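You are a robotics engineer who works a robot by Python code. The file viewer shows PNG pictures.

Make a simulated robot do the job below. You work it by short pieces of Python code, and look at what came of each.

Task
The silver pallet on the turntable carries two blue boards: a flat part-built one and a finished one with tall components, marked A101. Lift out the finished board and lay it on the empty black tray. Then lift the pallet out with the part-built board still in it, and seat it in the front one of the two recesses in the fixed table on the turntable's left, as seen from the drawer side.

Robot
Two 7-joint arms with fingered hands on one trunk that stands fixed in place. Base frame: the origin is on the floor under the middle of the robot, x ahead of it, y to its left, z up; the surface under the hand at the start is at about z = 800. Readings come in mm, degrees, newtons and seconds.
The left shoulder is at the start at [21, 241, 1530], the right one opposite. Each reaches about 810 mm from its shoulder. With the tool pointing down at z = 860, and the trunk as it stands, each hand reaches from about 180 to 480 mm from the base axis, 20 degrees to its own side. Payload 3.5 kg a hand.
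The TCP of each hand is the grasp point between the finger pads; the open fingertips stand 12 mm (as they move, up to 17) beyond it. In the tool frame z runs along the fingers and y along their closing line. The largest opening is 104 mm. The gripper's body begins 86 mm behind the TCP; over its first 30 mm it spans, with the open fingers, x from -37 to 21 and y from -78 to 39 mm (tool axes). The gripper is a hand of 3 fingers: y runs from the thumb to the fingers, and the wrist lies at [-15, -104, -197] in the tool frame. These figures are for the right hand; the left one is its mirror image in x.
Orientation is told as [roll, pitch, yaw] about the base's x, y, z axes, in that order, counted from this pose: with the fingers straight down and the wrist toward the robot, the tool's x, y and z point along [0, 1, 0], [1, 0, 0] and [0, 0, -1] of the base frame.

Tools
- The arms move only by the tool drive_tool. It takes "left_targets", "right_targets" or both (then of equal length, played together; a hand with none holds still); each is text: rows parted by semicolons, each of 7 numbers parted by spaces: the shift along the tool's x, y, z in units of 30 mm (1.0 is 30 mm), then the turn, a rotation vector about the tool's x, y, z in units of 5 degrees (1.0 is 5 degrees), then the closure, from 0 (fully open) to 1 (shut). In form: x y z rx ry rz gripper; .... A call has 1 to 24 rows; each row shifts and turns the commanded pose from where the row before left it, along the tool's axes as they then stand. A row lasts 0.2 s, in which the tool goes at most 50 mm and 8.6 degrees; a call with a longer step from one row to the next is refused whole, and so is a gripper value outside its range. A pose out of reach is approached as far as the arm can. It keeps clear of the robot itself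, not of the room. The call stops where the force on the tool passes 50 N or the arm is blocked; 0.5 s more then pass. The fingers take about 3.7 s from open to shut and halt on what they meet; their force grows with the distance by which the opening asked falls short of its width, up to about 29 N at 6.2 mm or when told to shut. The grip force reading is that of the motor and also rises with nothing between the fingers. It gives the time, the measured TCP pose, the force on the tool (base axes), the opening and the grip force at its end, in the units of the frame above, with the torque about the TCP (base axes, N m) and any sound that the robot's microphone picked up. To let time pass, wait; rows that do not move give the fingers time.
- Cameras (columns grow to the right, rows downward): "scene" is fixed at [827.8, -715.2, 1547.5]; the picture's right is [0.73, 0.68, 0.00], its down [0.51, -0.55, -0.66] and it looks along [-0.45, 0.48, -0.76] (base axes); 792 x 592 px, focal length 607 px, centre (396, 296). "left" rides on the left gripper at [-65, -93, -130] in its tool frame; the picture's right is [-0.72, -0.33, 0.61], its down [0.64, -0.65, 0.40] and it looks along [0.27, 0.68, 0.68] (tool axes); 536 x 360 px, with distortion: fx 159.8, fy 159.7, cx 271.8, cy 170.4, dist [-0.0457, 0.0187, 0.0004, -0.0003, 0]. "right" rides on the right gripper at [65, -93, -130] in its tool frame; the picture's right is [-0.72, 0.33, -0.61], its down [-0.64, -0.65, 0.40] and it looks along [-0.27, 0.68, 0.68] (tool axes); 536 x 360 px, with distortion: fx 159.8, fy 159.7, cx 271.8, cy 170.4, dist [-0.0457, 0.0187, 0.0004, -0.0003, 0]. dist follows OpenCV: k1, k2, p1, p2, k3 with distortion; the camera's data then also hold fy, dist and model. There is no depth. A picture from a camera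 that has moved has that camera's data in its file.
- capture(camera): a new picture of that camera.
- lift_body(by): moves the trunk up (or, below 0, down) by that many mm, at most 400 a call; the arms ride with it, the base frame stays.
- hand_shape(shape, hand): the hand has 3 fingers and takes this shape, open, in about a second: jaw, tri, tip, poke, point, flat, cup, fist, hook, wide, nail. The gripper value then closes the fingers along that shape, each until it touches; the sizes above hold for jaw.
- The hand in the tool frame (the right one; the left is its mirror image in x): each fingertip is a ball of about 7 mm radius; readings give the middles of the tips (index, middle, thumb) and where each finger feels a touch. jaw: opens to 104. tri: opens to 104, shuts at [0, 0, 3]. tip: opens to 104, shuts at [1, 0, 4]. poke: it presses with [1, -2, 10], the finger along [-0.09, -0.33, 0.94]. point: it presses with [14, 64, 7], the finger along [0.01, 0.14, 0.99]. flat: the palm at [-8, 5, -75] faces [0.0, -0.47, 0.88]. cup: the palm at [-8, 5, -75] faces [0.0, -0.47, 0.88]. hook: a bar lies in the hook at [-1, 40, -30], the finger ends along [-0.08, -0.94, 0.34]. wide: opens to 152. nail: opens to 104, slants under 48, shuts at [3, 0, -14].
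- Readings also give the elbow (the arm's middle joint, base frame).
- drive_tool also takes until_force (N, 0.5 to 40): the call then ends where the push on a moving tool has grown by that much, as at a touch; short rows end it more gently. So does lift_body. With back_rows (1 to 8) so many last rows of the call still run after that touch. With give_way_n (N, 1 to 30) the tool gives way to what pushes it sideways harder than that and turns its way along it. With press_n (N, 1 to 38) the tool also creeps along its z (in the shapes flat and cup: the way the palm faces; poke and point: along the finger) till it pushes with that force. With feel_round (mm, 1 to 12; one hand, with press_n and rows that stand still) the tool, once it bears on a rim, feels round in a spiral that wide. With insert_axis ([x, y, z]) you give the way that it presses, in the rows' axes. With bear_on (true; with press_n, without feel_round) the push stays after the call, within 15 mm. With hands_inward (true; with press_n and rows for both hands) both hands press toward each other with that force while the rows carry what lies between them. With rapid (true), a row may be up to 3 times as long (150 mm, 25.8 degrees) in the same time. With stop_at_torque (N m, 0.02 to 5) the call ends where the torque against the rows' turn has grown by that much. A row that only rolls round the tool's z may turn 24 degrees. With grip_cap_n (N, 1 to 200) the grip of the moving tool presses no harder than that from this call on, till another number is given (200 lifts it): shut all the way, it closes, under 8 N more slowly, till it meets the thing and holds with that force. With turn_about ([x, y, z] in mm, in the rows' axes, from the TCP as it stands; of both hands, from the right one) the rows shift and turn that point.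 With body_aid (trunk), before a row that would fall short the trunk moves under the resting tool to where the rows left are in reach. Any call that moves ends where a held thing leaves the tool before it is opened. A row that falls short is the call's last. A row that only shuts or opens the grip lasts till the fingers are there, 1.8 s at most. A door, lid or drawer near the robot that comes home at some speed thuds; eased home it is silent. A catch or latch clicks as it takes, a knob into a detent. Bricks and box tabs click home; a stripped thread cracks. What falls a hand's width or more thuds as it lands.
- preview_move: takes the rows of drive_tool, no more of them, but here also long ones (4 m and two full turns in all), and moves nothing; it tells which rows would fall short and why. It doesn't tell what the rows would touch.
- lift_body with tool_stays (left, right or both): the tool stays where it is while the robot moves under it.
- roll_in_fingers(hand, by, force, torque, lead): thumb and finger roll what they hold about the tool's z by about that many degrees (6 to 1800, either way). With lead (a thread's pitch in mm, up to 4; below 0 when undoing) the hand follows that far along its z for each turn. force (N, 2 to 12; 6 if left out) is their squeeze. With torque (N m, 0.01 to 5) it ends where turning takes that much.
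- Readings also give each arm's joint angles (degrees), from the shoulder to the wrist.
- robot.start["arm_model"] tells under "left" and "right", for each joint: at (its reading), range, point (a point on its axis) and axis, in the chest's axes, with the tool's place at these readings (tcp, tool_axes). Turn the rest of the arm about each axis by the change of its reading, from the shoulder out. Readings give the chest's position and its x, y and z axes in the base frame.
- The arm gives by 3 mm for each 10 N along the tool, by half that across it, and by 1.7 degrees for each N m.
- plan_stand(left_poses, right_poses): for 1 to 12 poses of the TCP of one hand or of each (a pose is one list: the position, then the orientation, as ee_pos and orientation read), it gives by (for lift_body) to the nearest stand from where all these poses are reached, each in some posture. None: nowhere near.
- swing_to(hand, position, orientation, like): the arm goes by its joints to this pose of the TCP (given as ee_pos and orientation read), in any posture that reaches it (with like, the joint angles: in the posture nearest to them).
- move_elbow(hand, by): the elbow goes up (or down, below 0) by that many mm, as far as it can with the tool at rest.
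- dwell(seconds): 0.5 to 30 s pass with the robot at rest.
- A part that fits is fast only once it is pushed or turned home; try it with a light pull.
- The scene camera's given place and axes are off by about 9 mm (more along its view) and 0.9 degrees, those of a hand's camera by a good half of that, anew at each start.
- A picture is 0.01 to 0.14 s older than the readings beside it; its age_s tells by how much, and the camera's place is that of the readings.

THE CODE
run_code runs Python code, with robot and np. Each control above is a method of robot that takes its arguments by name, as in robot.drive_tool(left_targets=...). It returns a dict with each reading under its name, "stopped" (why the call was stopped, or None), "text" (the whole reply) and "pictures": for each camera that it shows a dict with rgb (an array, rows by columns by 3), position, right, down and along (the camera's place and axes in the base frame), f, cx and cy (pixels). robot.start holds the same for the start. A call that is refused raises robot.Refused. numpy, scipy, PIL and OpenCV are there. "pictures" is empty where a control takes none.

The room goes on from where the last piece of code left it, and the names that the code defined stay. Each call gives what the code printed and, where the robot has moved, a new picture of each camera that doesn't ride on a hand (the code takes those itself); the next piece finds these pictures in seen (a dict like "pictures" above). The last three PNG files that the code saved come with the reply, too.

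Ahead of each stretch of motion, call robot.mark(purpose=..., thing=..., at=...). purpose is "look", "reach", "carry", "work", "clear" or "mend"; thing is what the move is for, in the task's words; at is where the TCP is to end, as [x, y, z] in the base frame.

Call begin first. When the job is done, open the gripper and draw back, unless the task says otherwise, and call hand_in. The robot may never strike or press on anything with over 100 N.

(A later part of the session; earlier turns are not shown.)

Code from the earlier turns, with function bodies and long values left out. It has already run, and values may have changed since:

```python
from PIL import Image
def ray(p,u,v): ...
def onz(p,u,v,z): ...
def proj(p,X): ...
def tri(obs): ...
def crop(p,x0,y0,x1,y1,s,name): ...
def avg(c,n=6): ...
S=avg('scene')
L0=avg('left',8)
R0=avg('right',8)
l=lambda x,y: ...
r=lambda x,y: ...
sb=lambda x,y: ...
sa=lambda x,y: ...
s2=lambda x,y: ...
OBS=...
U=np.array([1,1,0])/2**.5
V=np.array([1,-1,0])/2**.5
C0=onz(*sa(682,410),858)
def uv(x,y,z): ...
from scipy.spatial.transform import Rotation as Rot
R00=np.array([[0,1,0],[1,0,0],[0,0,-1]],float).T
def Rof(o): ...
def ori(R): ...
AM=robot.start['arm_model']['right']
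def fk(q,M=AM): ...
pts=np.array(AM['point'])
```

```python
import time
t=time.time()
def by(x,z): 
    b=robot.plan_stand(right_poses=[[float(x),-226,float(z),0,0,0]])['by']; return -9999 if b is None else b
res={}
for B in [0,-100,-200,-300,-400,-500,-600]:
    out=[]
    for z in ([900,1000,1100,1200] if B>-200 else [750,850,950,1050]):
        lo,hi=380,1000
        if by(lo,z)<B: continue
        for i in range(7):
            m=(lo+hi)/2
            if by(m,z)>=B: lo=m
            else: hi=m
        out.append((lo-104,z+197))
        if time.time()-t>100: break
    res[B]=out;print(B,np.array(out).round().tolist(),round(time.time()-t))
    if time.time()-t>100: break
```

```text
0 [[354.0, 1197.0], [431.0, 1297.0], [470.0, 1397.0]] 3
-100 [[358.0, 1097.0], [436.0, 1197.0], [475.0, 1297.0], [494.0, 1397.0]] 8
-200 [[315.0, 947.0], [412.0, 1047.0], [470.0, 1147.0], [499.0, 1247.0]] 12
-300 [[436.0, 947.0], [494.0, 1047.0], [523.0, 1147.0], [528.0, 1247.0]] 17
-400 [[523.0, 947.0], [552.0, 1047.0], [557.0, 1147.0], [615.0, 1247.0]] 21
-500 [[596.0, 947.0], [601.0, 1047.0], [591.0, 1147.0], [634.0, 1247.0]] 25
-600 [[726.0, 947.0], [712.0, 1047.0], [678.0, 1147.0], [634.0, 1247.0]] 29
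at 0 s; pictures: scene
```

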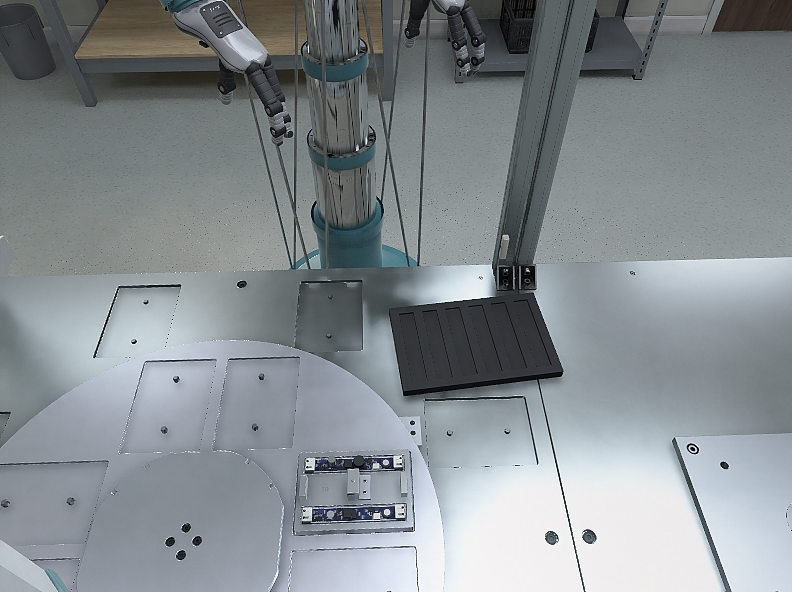

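```python
from scipy.spatial.transform import Slerp
ST={'r':robot.start}
def pose():
    r=ST['r'];return np.array(r['right_ee_pos'],float),Rof(r['right_orientation'])
def show(r,full=False):
    ST['r']=r
    if full: print(r['text']);return
    for ln in r['text'].split('\n'):
        if not ln.startswith('left_'): print(ln)
    print('stopped:',r['stopped'])
def rows_from(p,R,poses):
    out=[]
    for q,Q,c in poses:
        d=R.T@(np.array(q)-p)/30; w=Rot.from_matrix(R.T@Q).as_rotvec(degrees=True)/5
        out.append(' '.join('%.4f'%x for x in [*d,*w,c])); p,R=np.array(q,float),Q
    return '; '.join(out)
def ease(n):
    t=np.arange(1,n+1)/n; return 0.35*t+0.65*(0.5-0.5*np.cos(np.pi*t))
def line(q,o,c0,c1,n,start=None):
    p,R=start or pose(); Q=Rof(o) if np.ndim(o)==1 else o
    w=Rot.from_matrix(R.T@Q).as_rotvec()
    return rows_from(p,R,[(p+s*(np.array(q)-p),R@Rot.from_rotvec(s*w).as_matrix(),c0+(c1-c0)*(i+1)/n) for i,s in enumerate(ease(n))])
rows=line([420,-455,990],[0,0,10],0,0.35,8)
print(robot.preview_move(right_targets=rows)['text'])
robot.mark(purpose='reach',thing='finished board A101',at=[563,-497,846])
show(robot.drive_tool(right_targets=rows))
S1=avg('scene');R1=avg('right');ST1=ST['r']
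crop(R1,0,0,536,360,3,'a.png')
```

```text
every row is in reach
right fingertips at the last pose, as now bent (base frame): [[476.0, -438.0, 987.0], [480.0, -455.0, 986.0], [362.0, -464.0, 988.0]]
clock: 2.1
right_ee_pos: [418.9, -452.3, 987.4]
right_orientation: [0.2, 0.4, 9.9]
right_contact_force: [-0.3, 0.5, -0.4]
right_wrist_torque: [0.0, 0.0, -0.02]
right_grip_width: 53.5
right_grasp_force: 0.1
right_shape: jaw
right_fingertips: [[6.2, 34.5, 4.2], [-10.1, 37.0, 2.6], [0.8, -29.7, 3.4]]
right_joint angles: [22.4, 57.3, -57.3, 66.5, 78.8, -15.9, -12.4]
right_elbow: [107.5, -482.6, 1364.5]
right joints allow a turn about the tool's z of: [0.0, 0.0]
trunk travel left (down, up): [-624.0, 130.0]
chest position: [1.8, -0.2, 1531.2]
chest axes: [[1.0, 0.0, -0.0038], [0.0, 1.0, 0.0], [0.0038, 0.0, 1.0]]
stopped: None
at 2 s; pictures: scene, a.png
```

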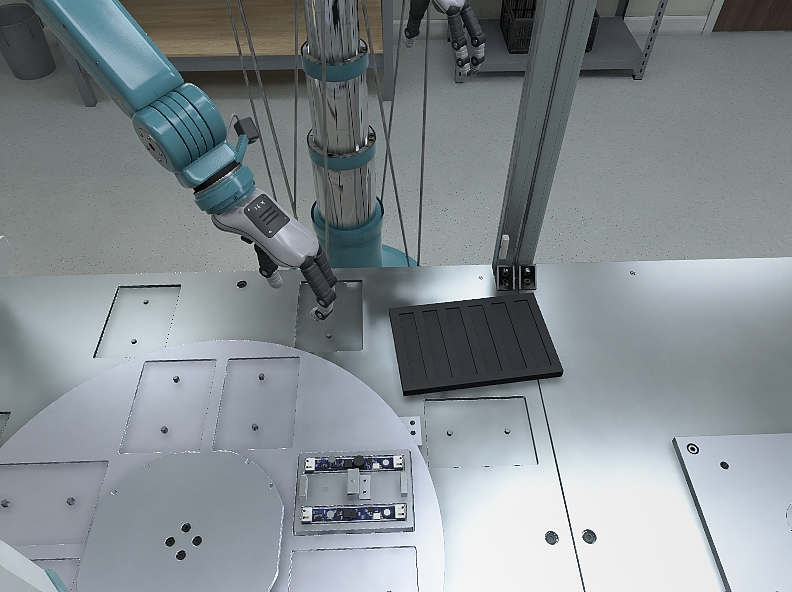

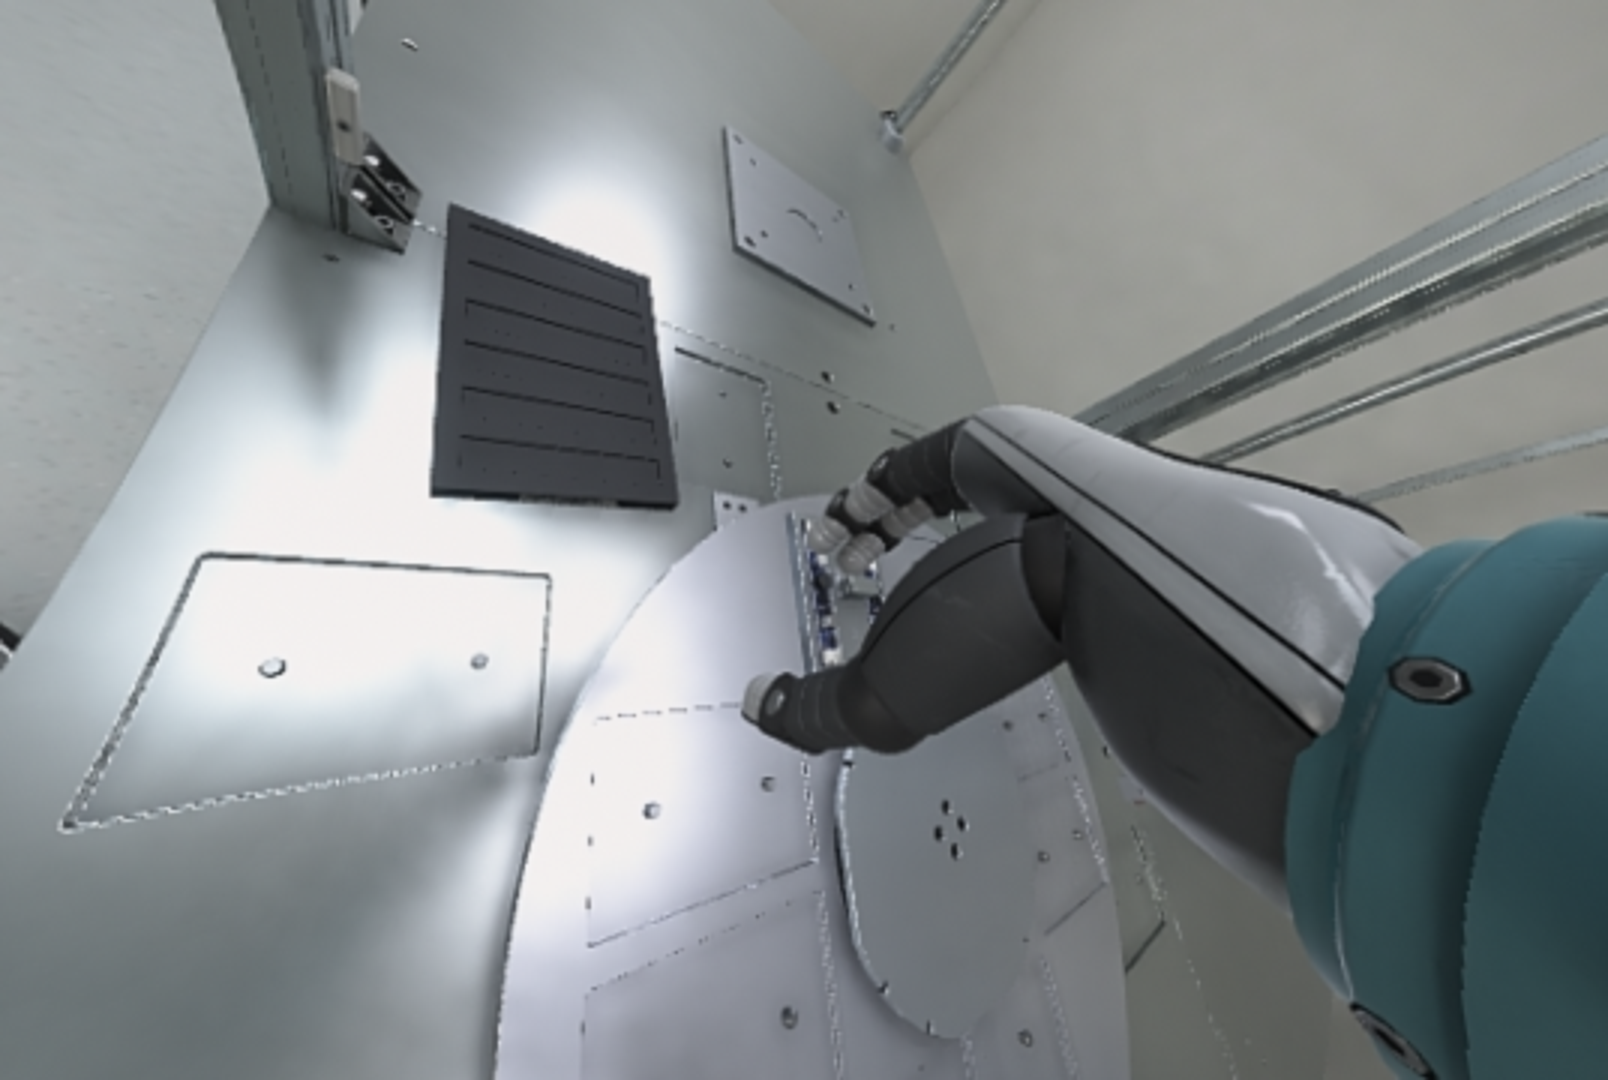

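```python
def tips(r=None):
    r=r or ST['r'];p=np.array(r['right_ee_pos']);R=Rof(r['right_orientation']);return p+np.array(r['right_fingertips'])@R.T
from PIL import ImageDraw
def cropm(p,x0,y0,x1,y1,s,name,pts=(),lines=(),gain=1):
    rgb=np.clip(255*(p['rgb']/255.)**(1/gain),0,255).astype(np.uint8)
    im=Image.fromarray(rgb).crop((x0,y0,x1,y1)); im=im.resize((im.width*s,im.height*s),Image.BICUBIC);d=ImageDraw.Draw(im)
    if len(pts):
        for u,v in (proj(p,pts)-[x0,y0])*s: d.ellipse([u-3,v-3,u+3,v+3],fill=(255,0,0))
    for L in lines:
        q=(proj(p,L)-[x0,y0])*s; d.line([tuple(a) for a in q],fill=(0,255,0),width=1)
    im.save(name)
cropm(S1,230,210,360,330,9,'a.png',tips())
cropm(R1,230,130,360,270,8,'b.png',tips())
rr=robot.capture(camera='right');print(rr['text'])
print(R1['position'],R1['along'])
```

```text
taken
[ 315.7 -405.5 1119.5] [ 0.7 -0.1 -0.7]
at 2 s; pictures: a.png, b.png
```

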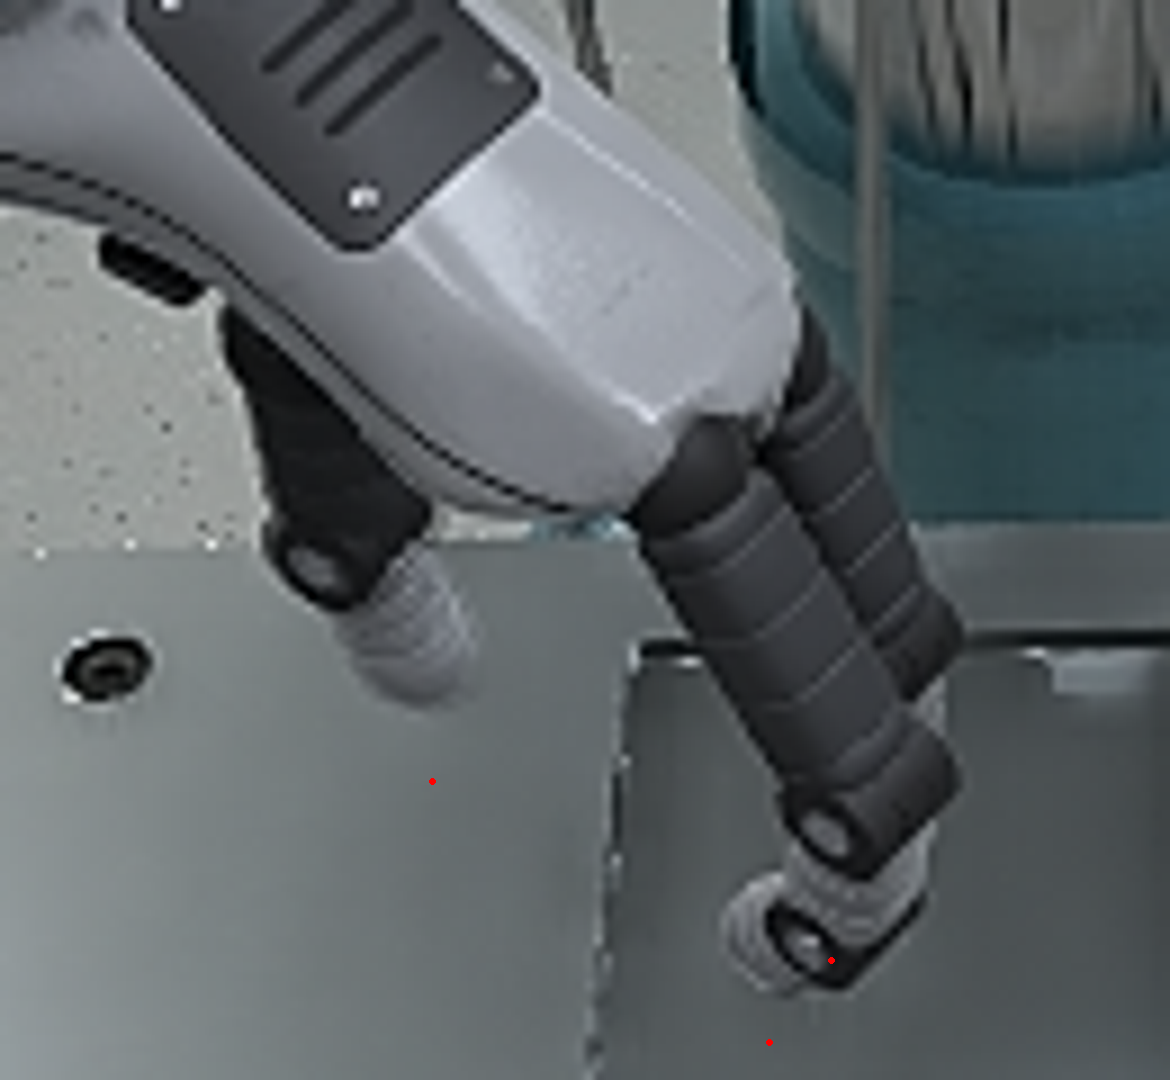

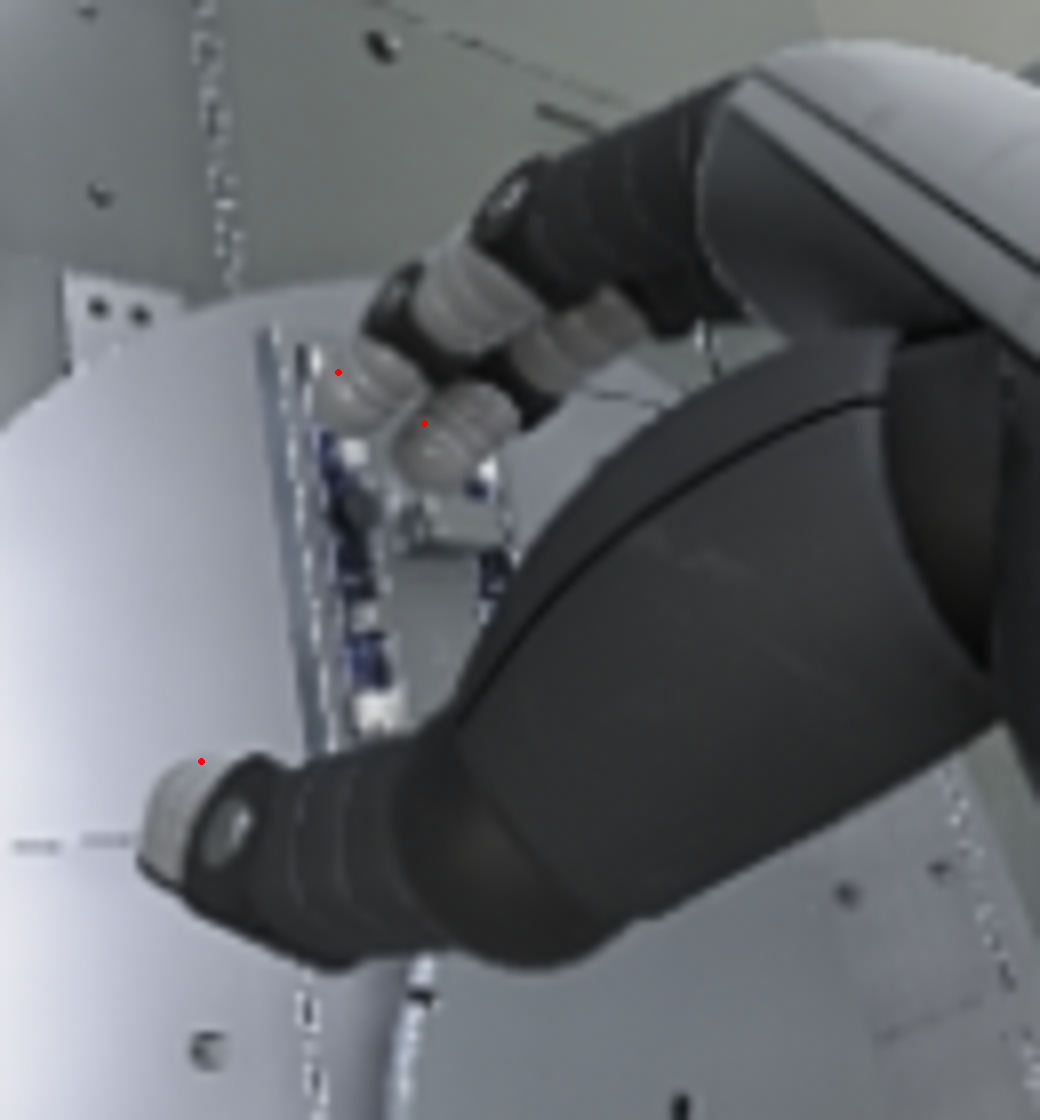

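```python
robot.mark(purpose='reach',thing='finished board A101',at=[563,-497,846])
show(robot.lift_body(by=-400,tool_stays='right'),True)
S2=avg('scene');R2=avg('right');L2=avg('left',10);ST2=ST['r']
crop(R2,0,0,536,360,3,'a.png');crop(L2,0,0,536,360,3,'b.png')
```

```text
clock: 8.9
left_ee_pos: [261.1, -37.2, 639.7]
left_orientation: [0.0, 9.8, 0.0]
left_contact_force: [-0.8, 0.1, -0.4]
left_wrist_torque: [0.0, 0.0, 0.02]
left_grip_width: 103.7
left_grasp_force: 0.1
left_shape: jaw
left_fingertips: [[-6.3, 57.7, 3.3], [11.0, 58.6, 3.8], [0.2, -58.7, 1.7]]
left_joint angles: [25.1, 8.2, -83.8, 106.2, -12.4, -96.5, 82.2]
left_elbow: [166.0, 258.1, 834.5]
right_ee_pos: [418.6, -453.0, 989.6]
right_orientation: [0.2, -0.1, 10.0]
right_contact_force: [-0.5, 0.1, 1.0]
right_wrist_torque: [-0.01, -0.02, -0.01]
right_grip_width: 69.1
right_grasp_force: 0.0
right_shape: jaw
right_fingertips: [[6.3, 41.0, 3.8], [-10.9, 41.3, 4.8], [-0.3, -41.5, 2.8]]
right_joint angles: [43.9, 116.6, -37.9, 119.8, 106.7, -40.3, 3.3]
right_elbow: [44.2, -518.2, 1241.1]
trunk travel left (down, up): [-224.0, 530.0]
chest position: [70.0, -0.7, 1129.9]
chest axes: [[0.9806, 0.0, -0.1959], [0.0, 1.0, 0.0], [0.1959, 0.0, 0.9806]]
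the left hand was carried 20.0 mm aside
at 9 s; pictures: scene, a.png, b.png
```

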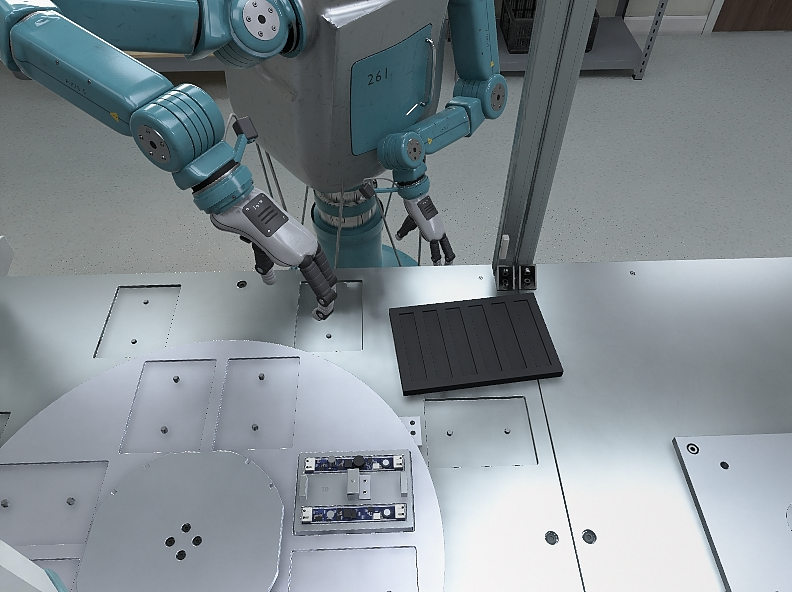

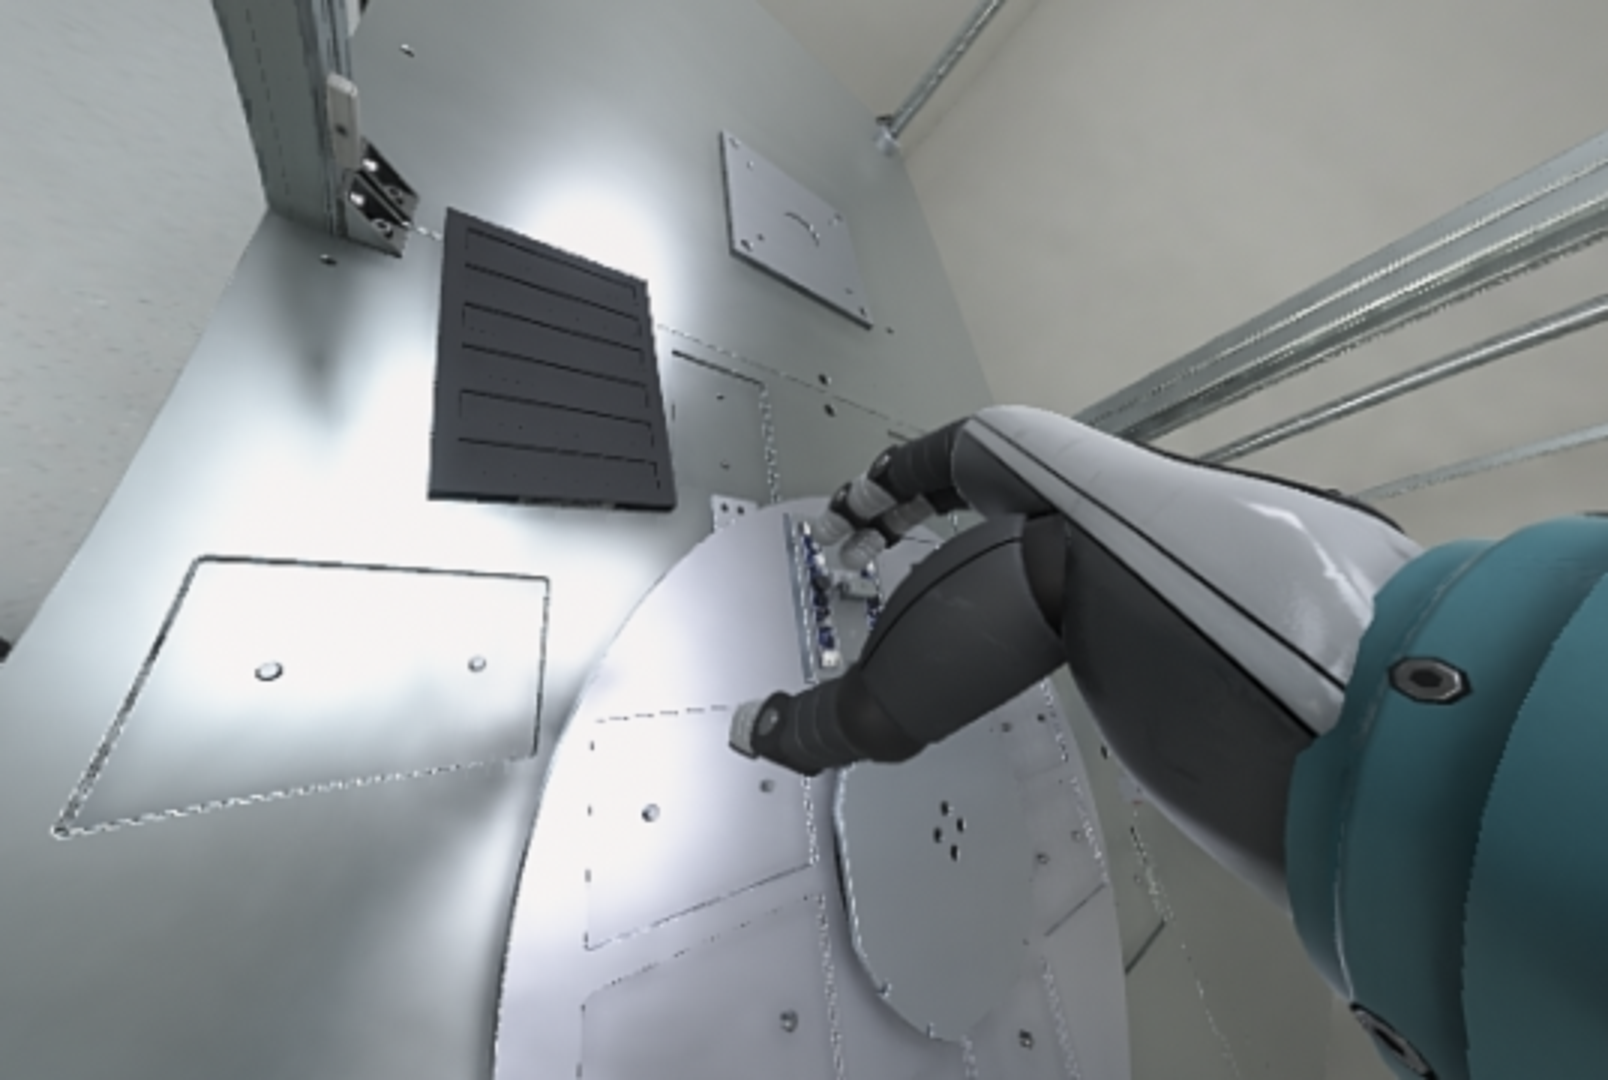

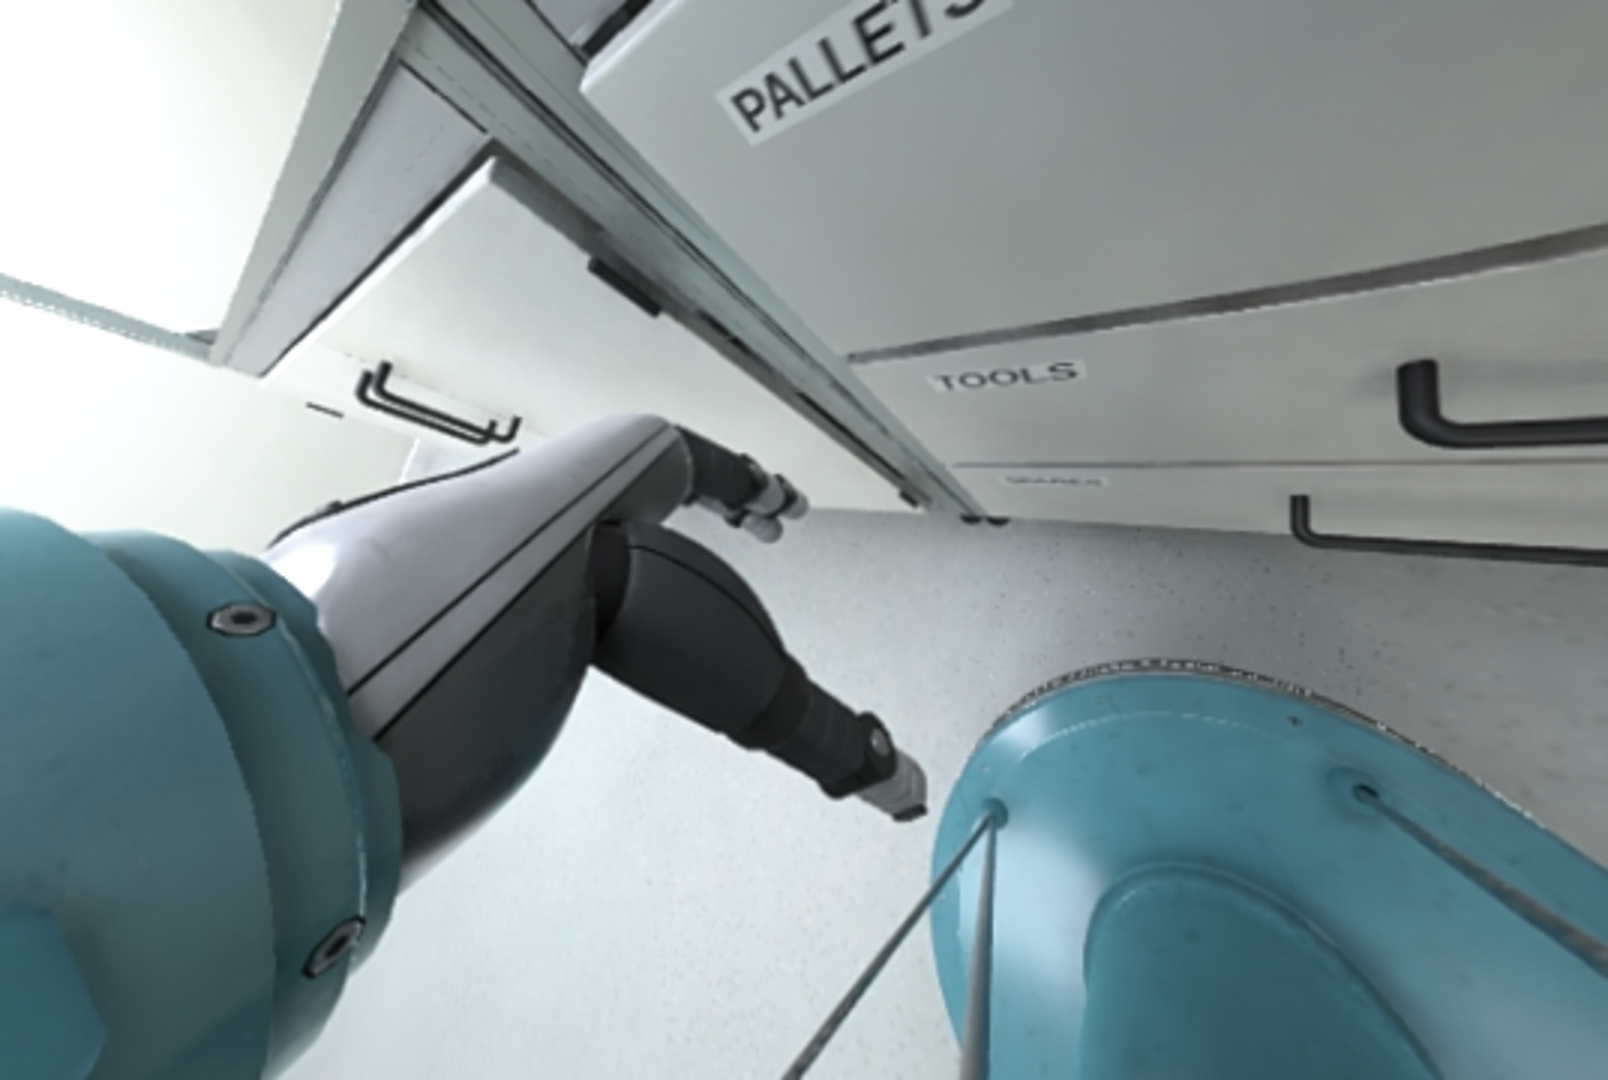

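```python
cropm(S2,230,210,360,330,9,'a.png',tips())
cropm(R2,230,110,370,300,7,'b.png',tips())
cropm(R2,70,30,300,240,6,'c.png')
```

```text
at 9 s; pictures: a.png, b.png, c.png
```

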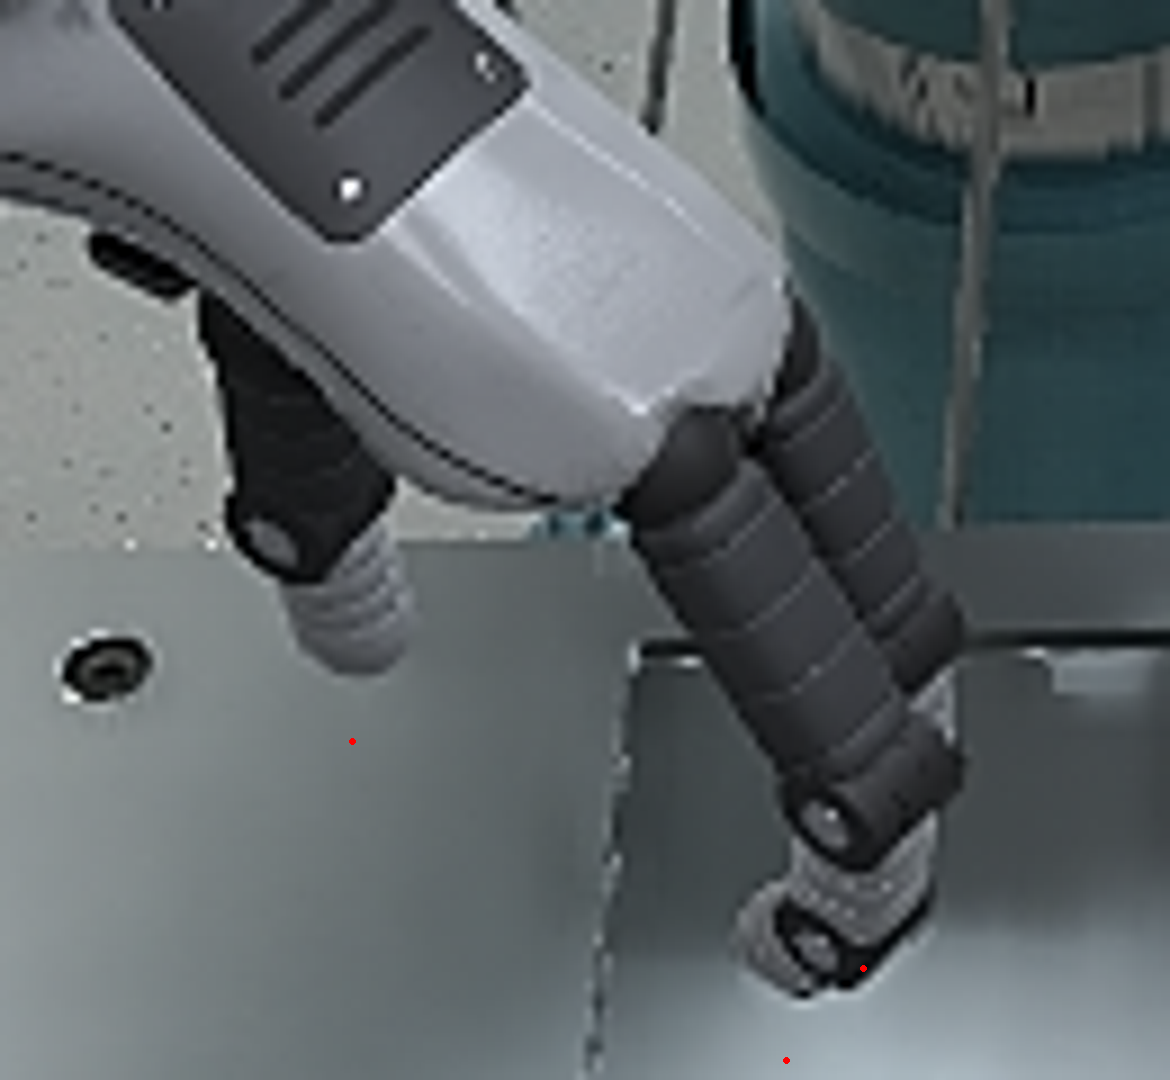

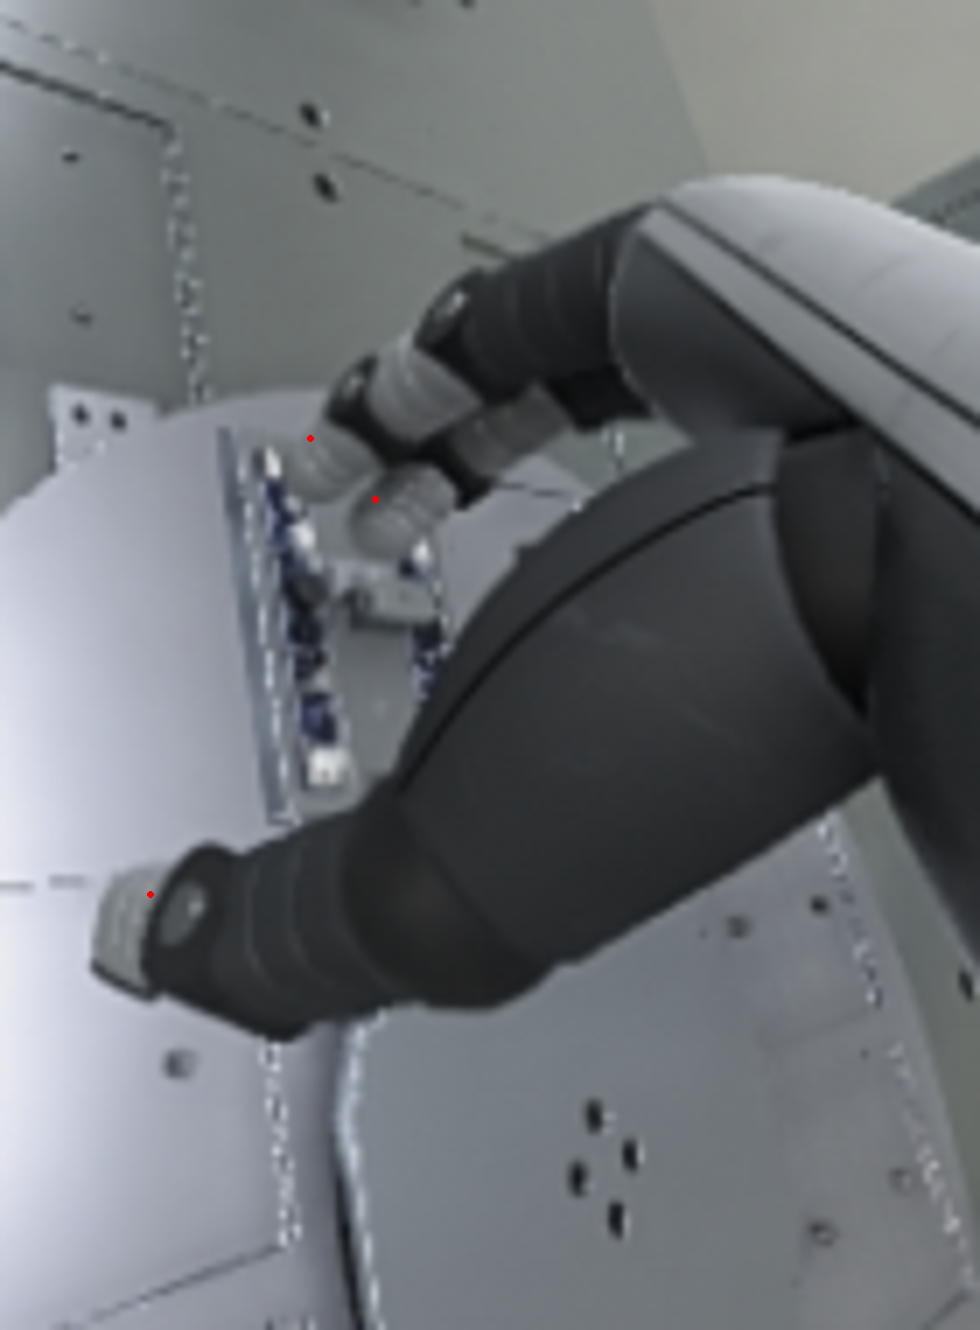

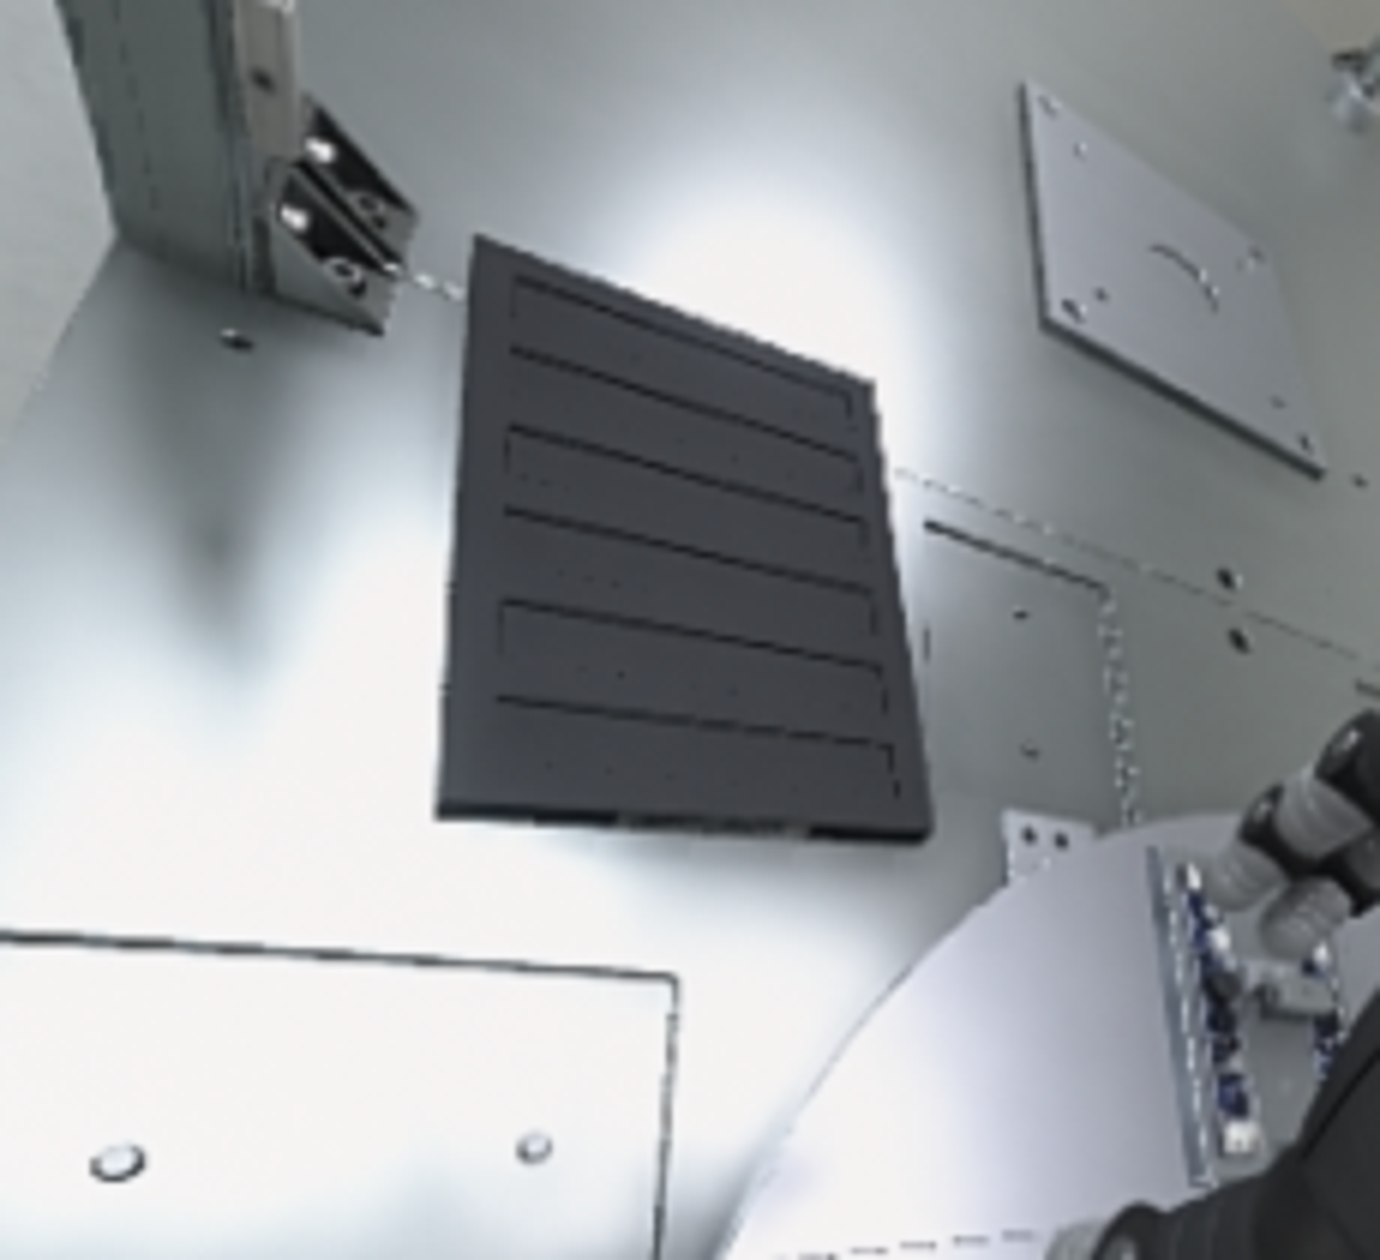

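```python
st=robot.start
tl=np.array(st['left_ee_pos'])+np.array(st['left_fingertips'])@Rof(st['left_orientation']).T
cropm(S,200,10,500,160,5,'a.png',np.r_[tips(st),tl])
cropm(R0,220,130,340,290,7,'b.png',tips(st))
cropm(S,90,280,440,590,4,'c.png')
```

```text
at 9 s; pictures: a.png, b.png, c.png
```

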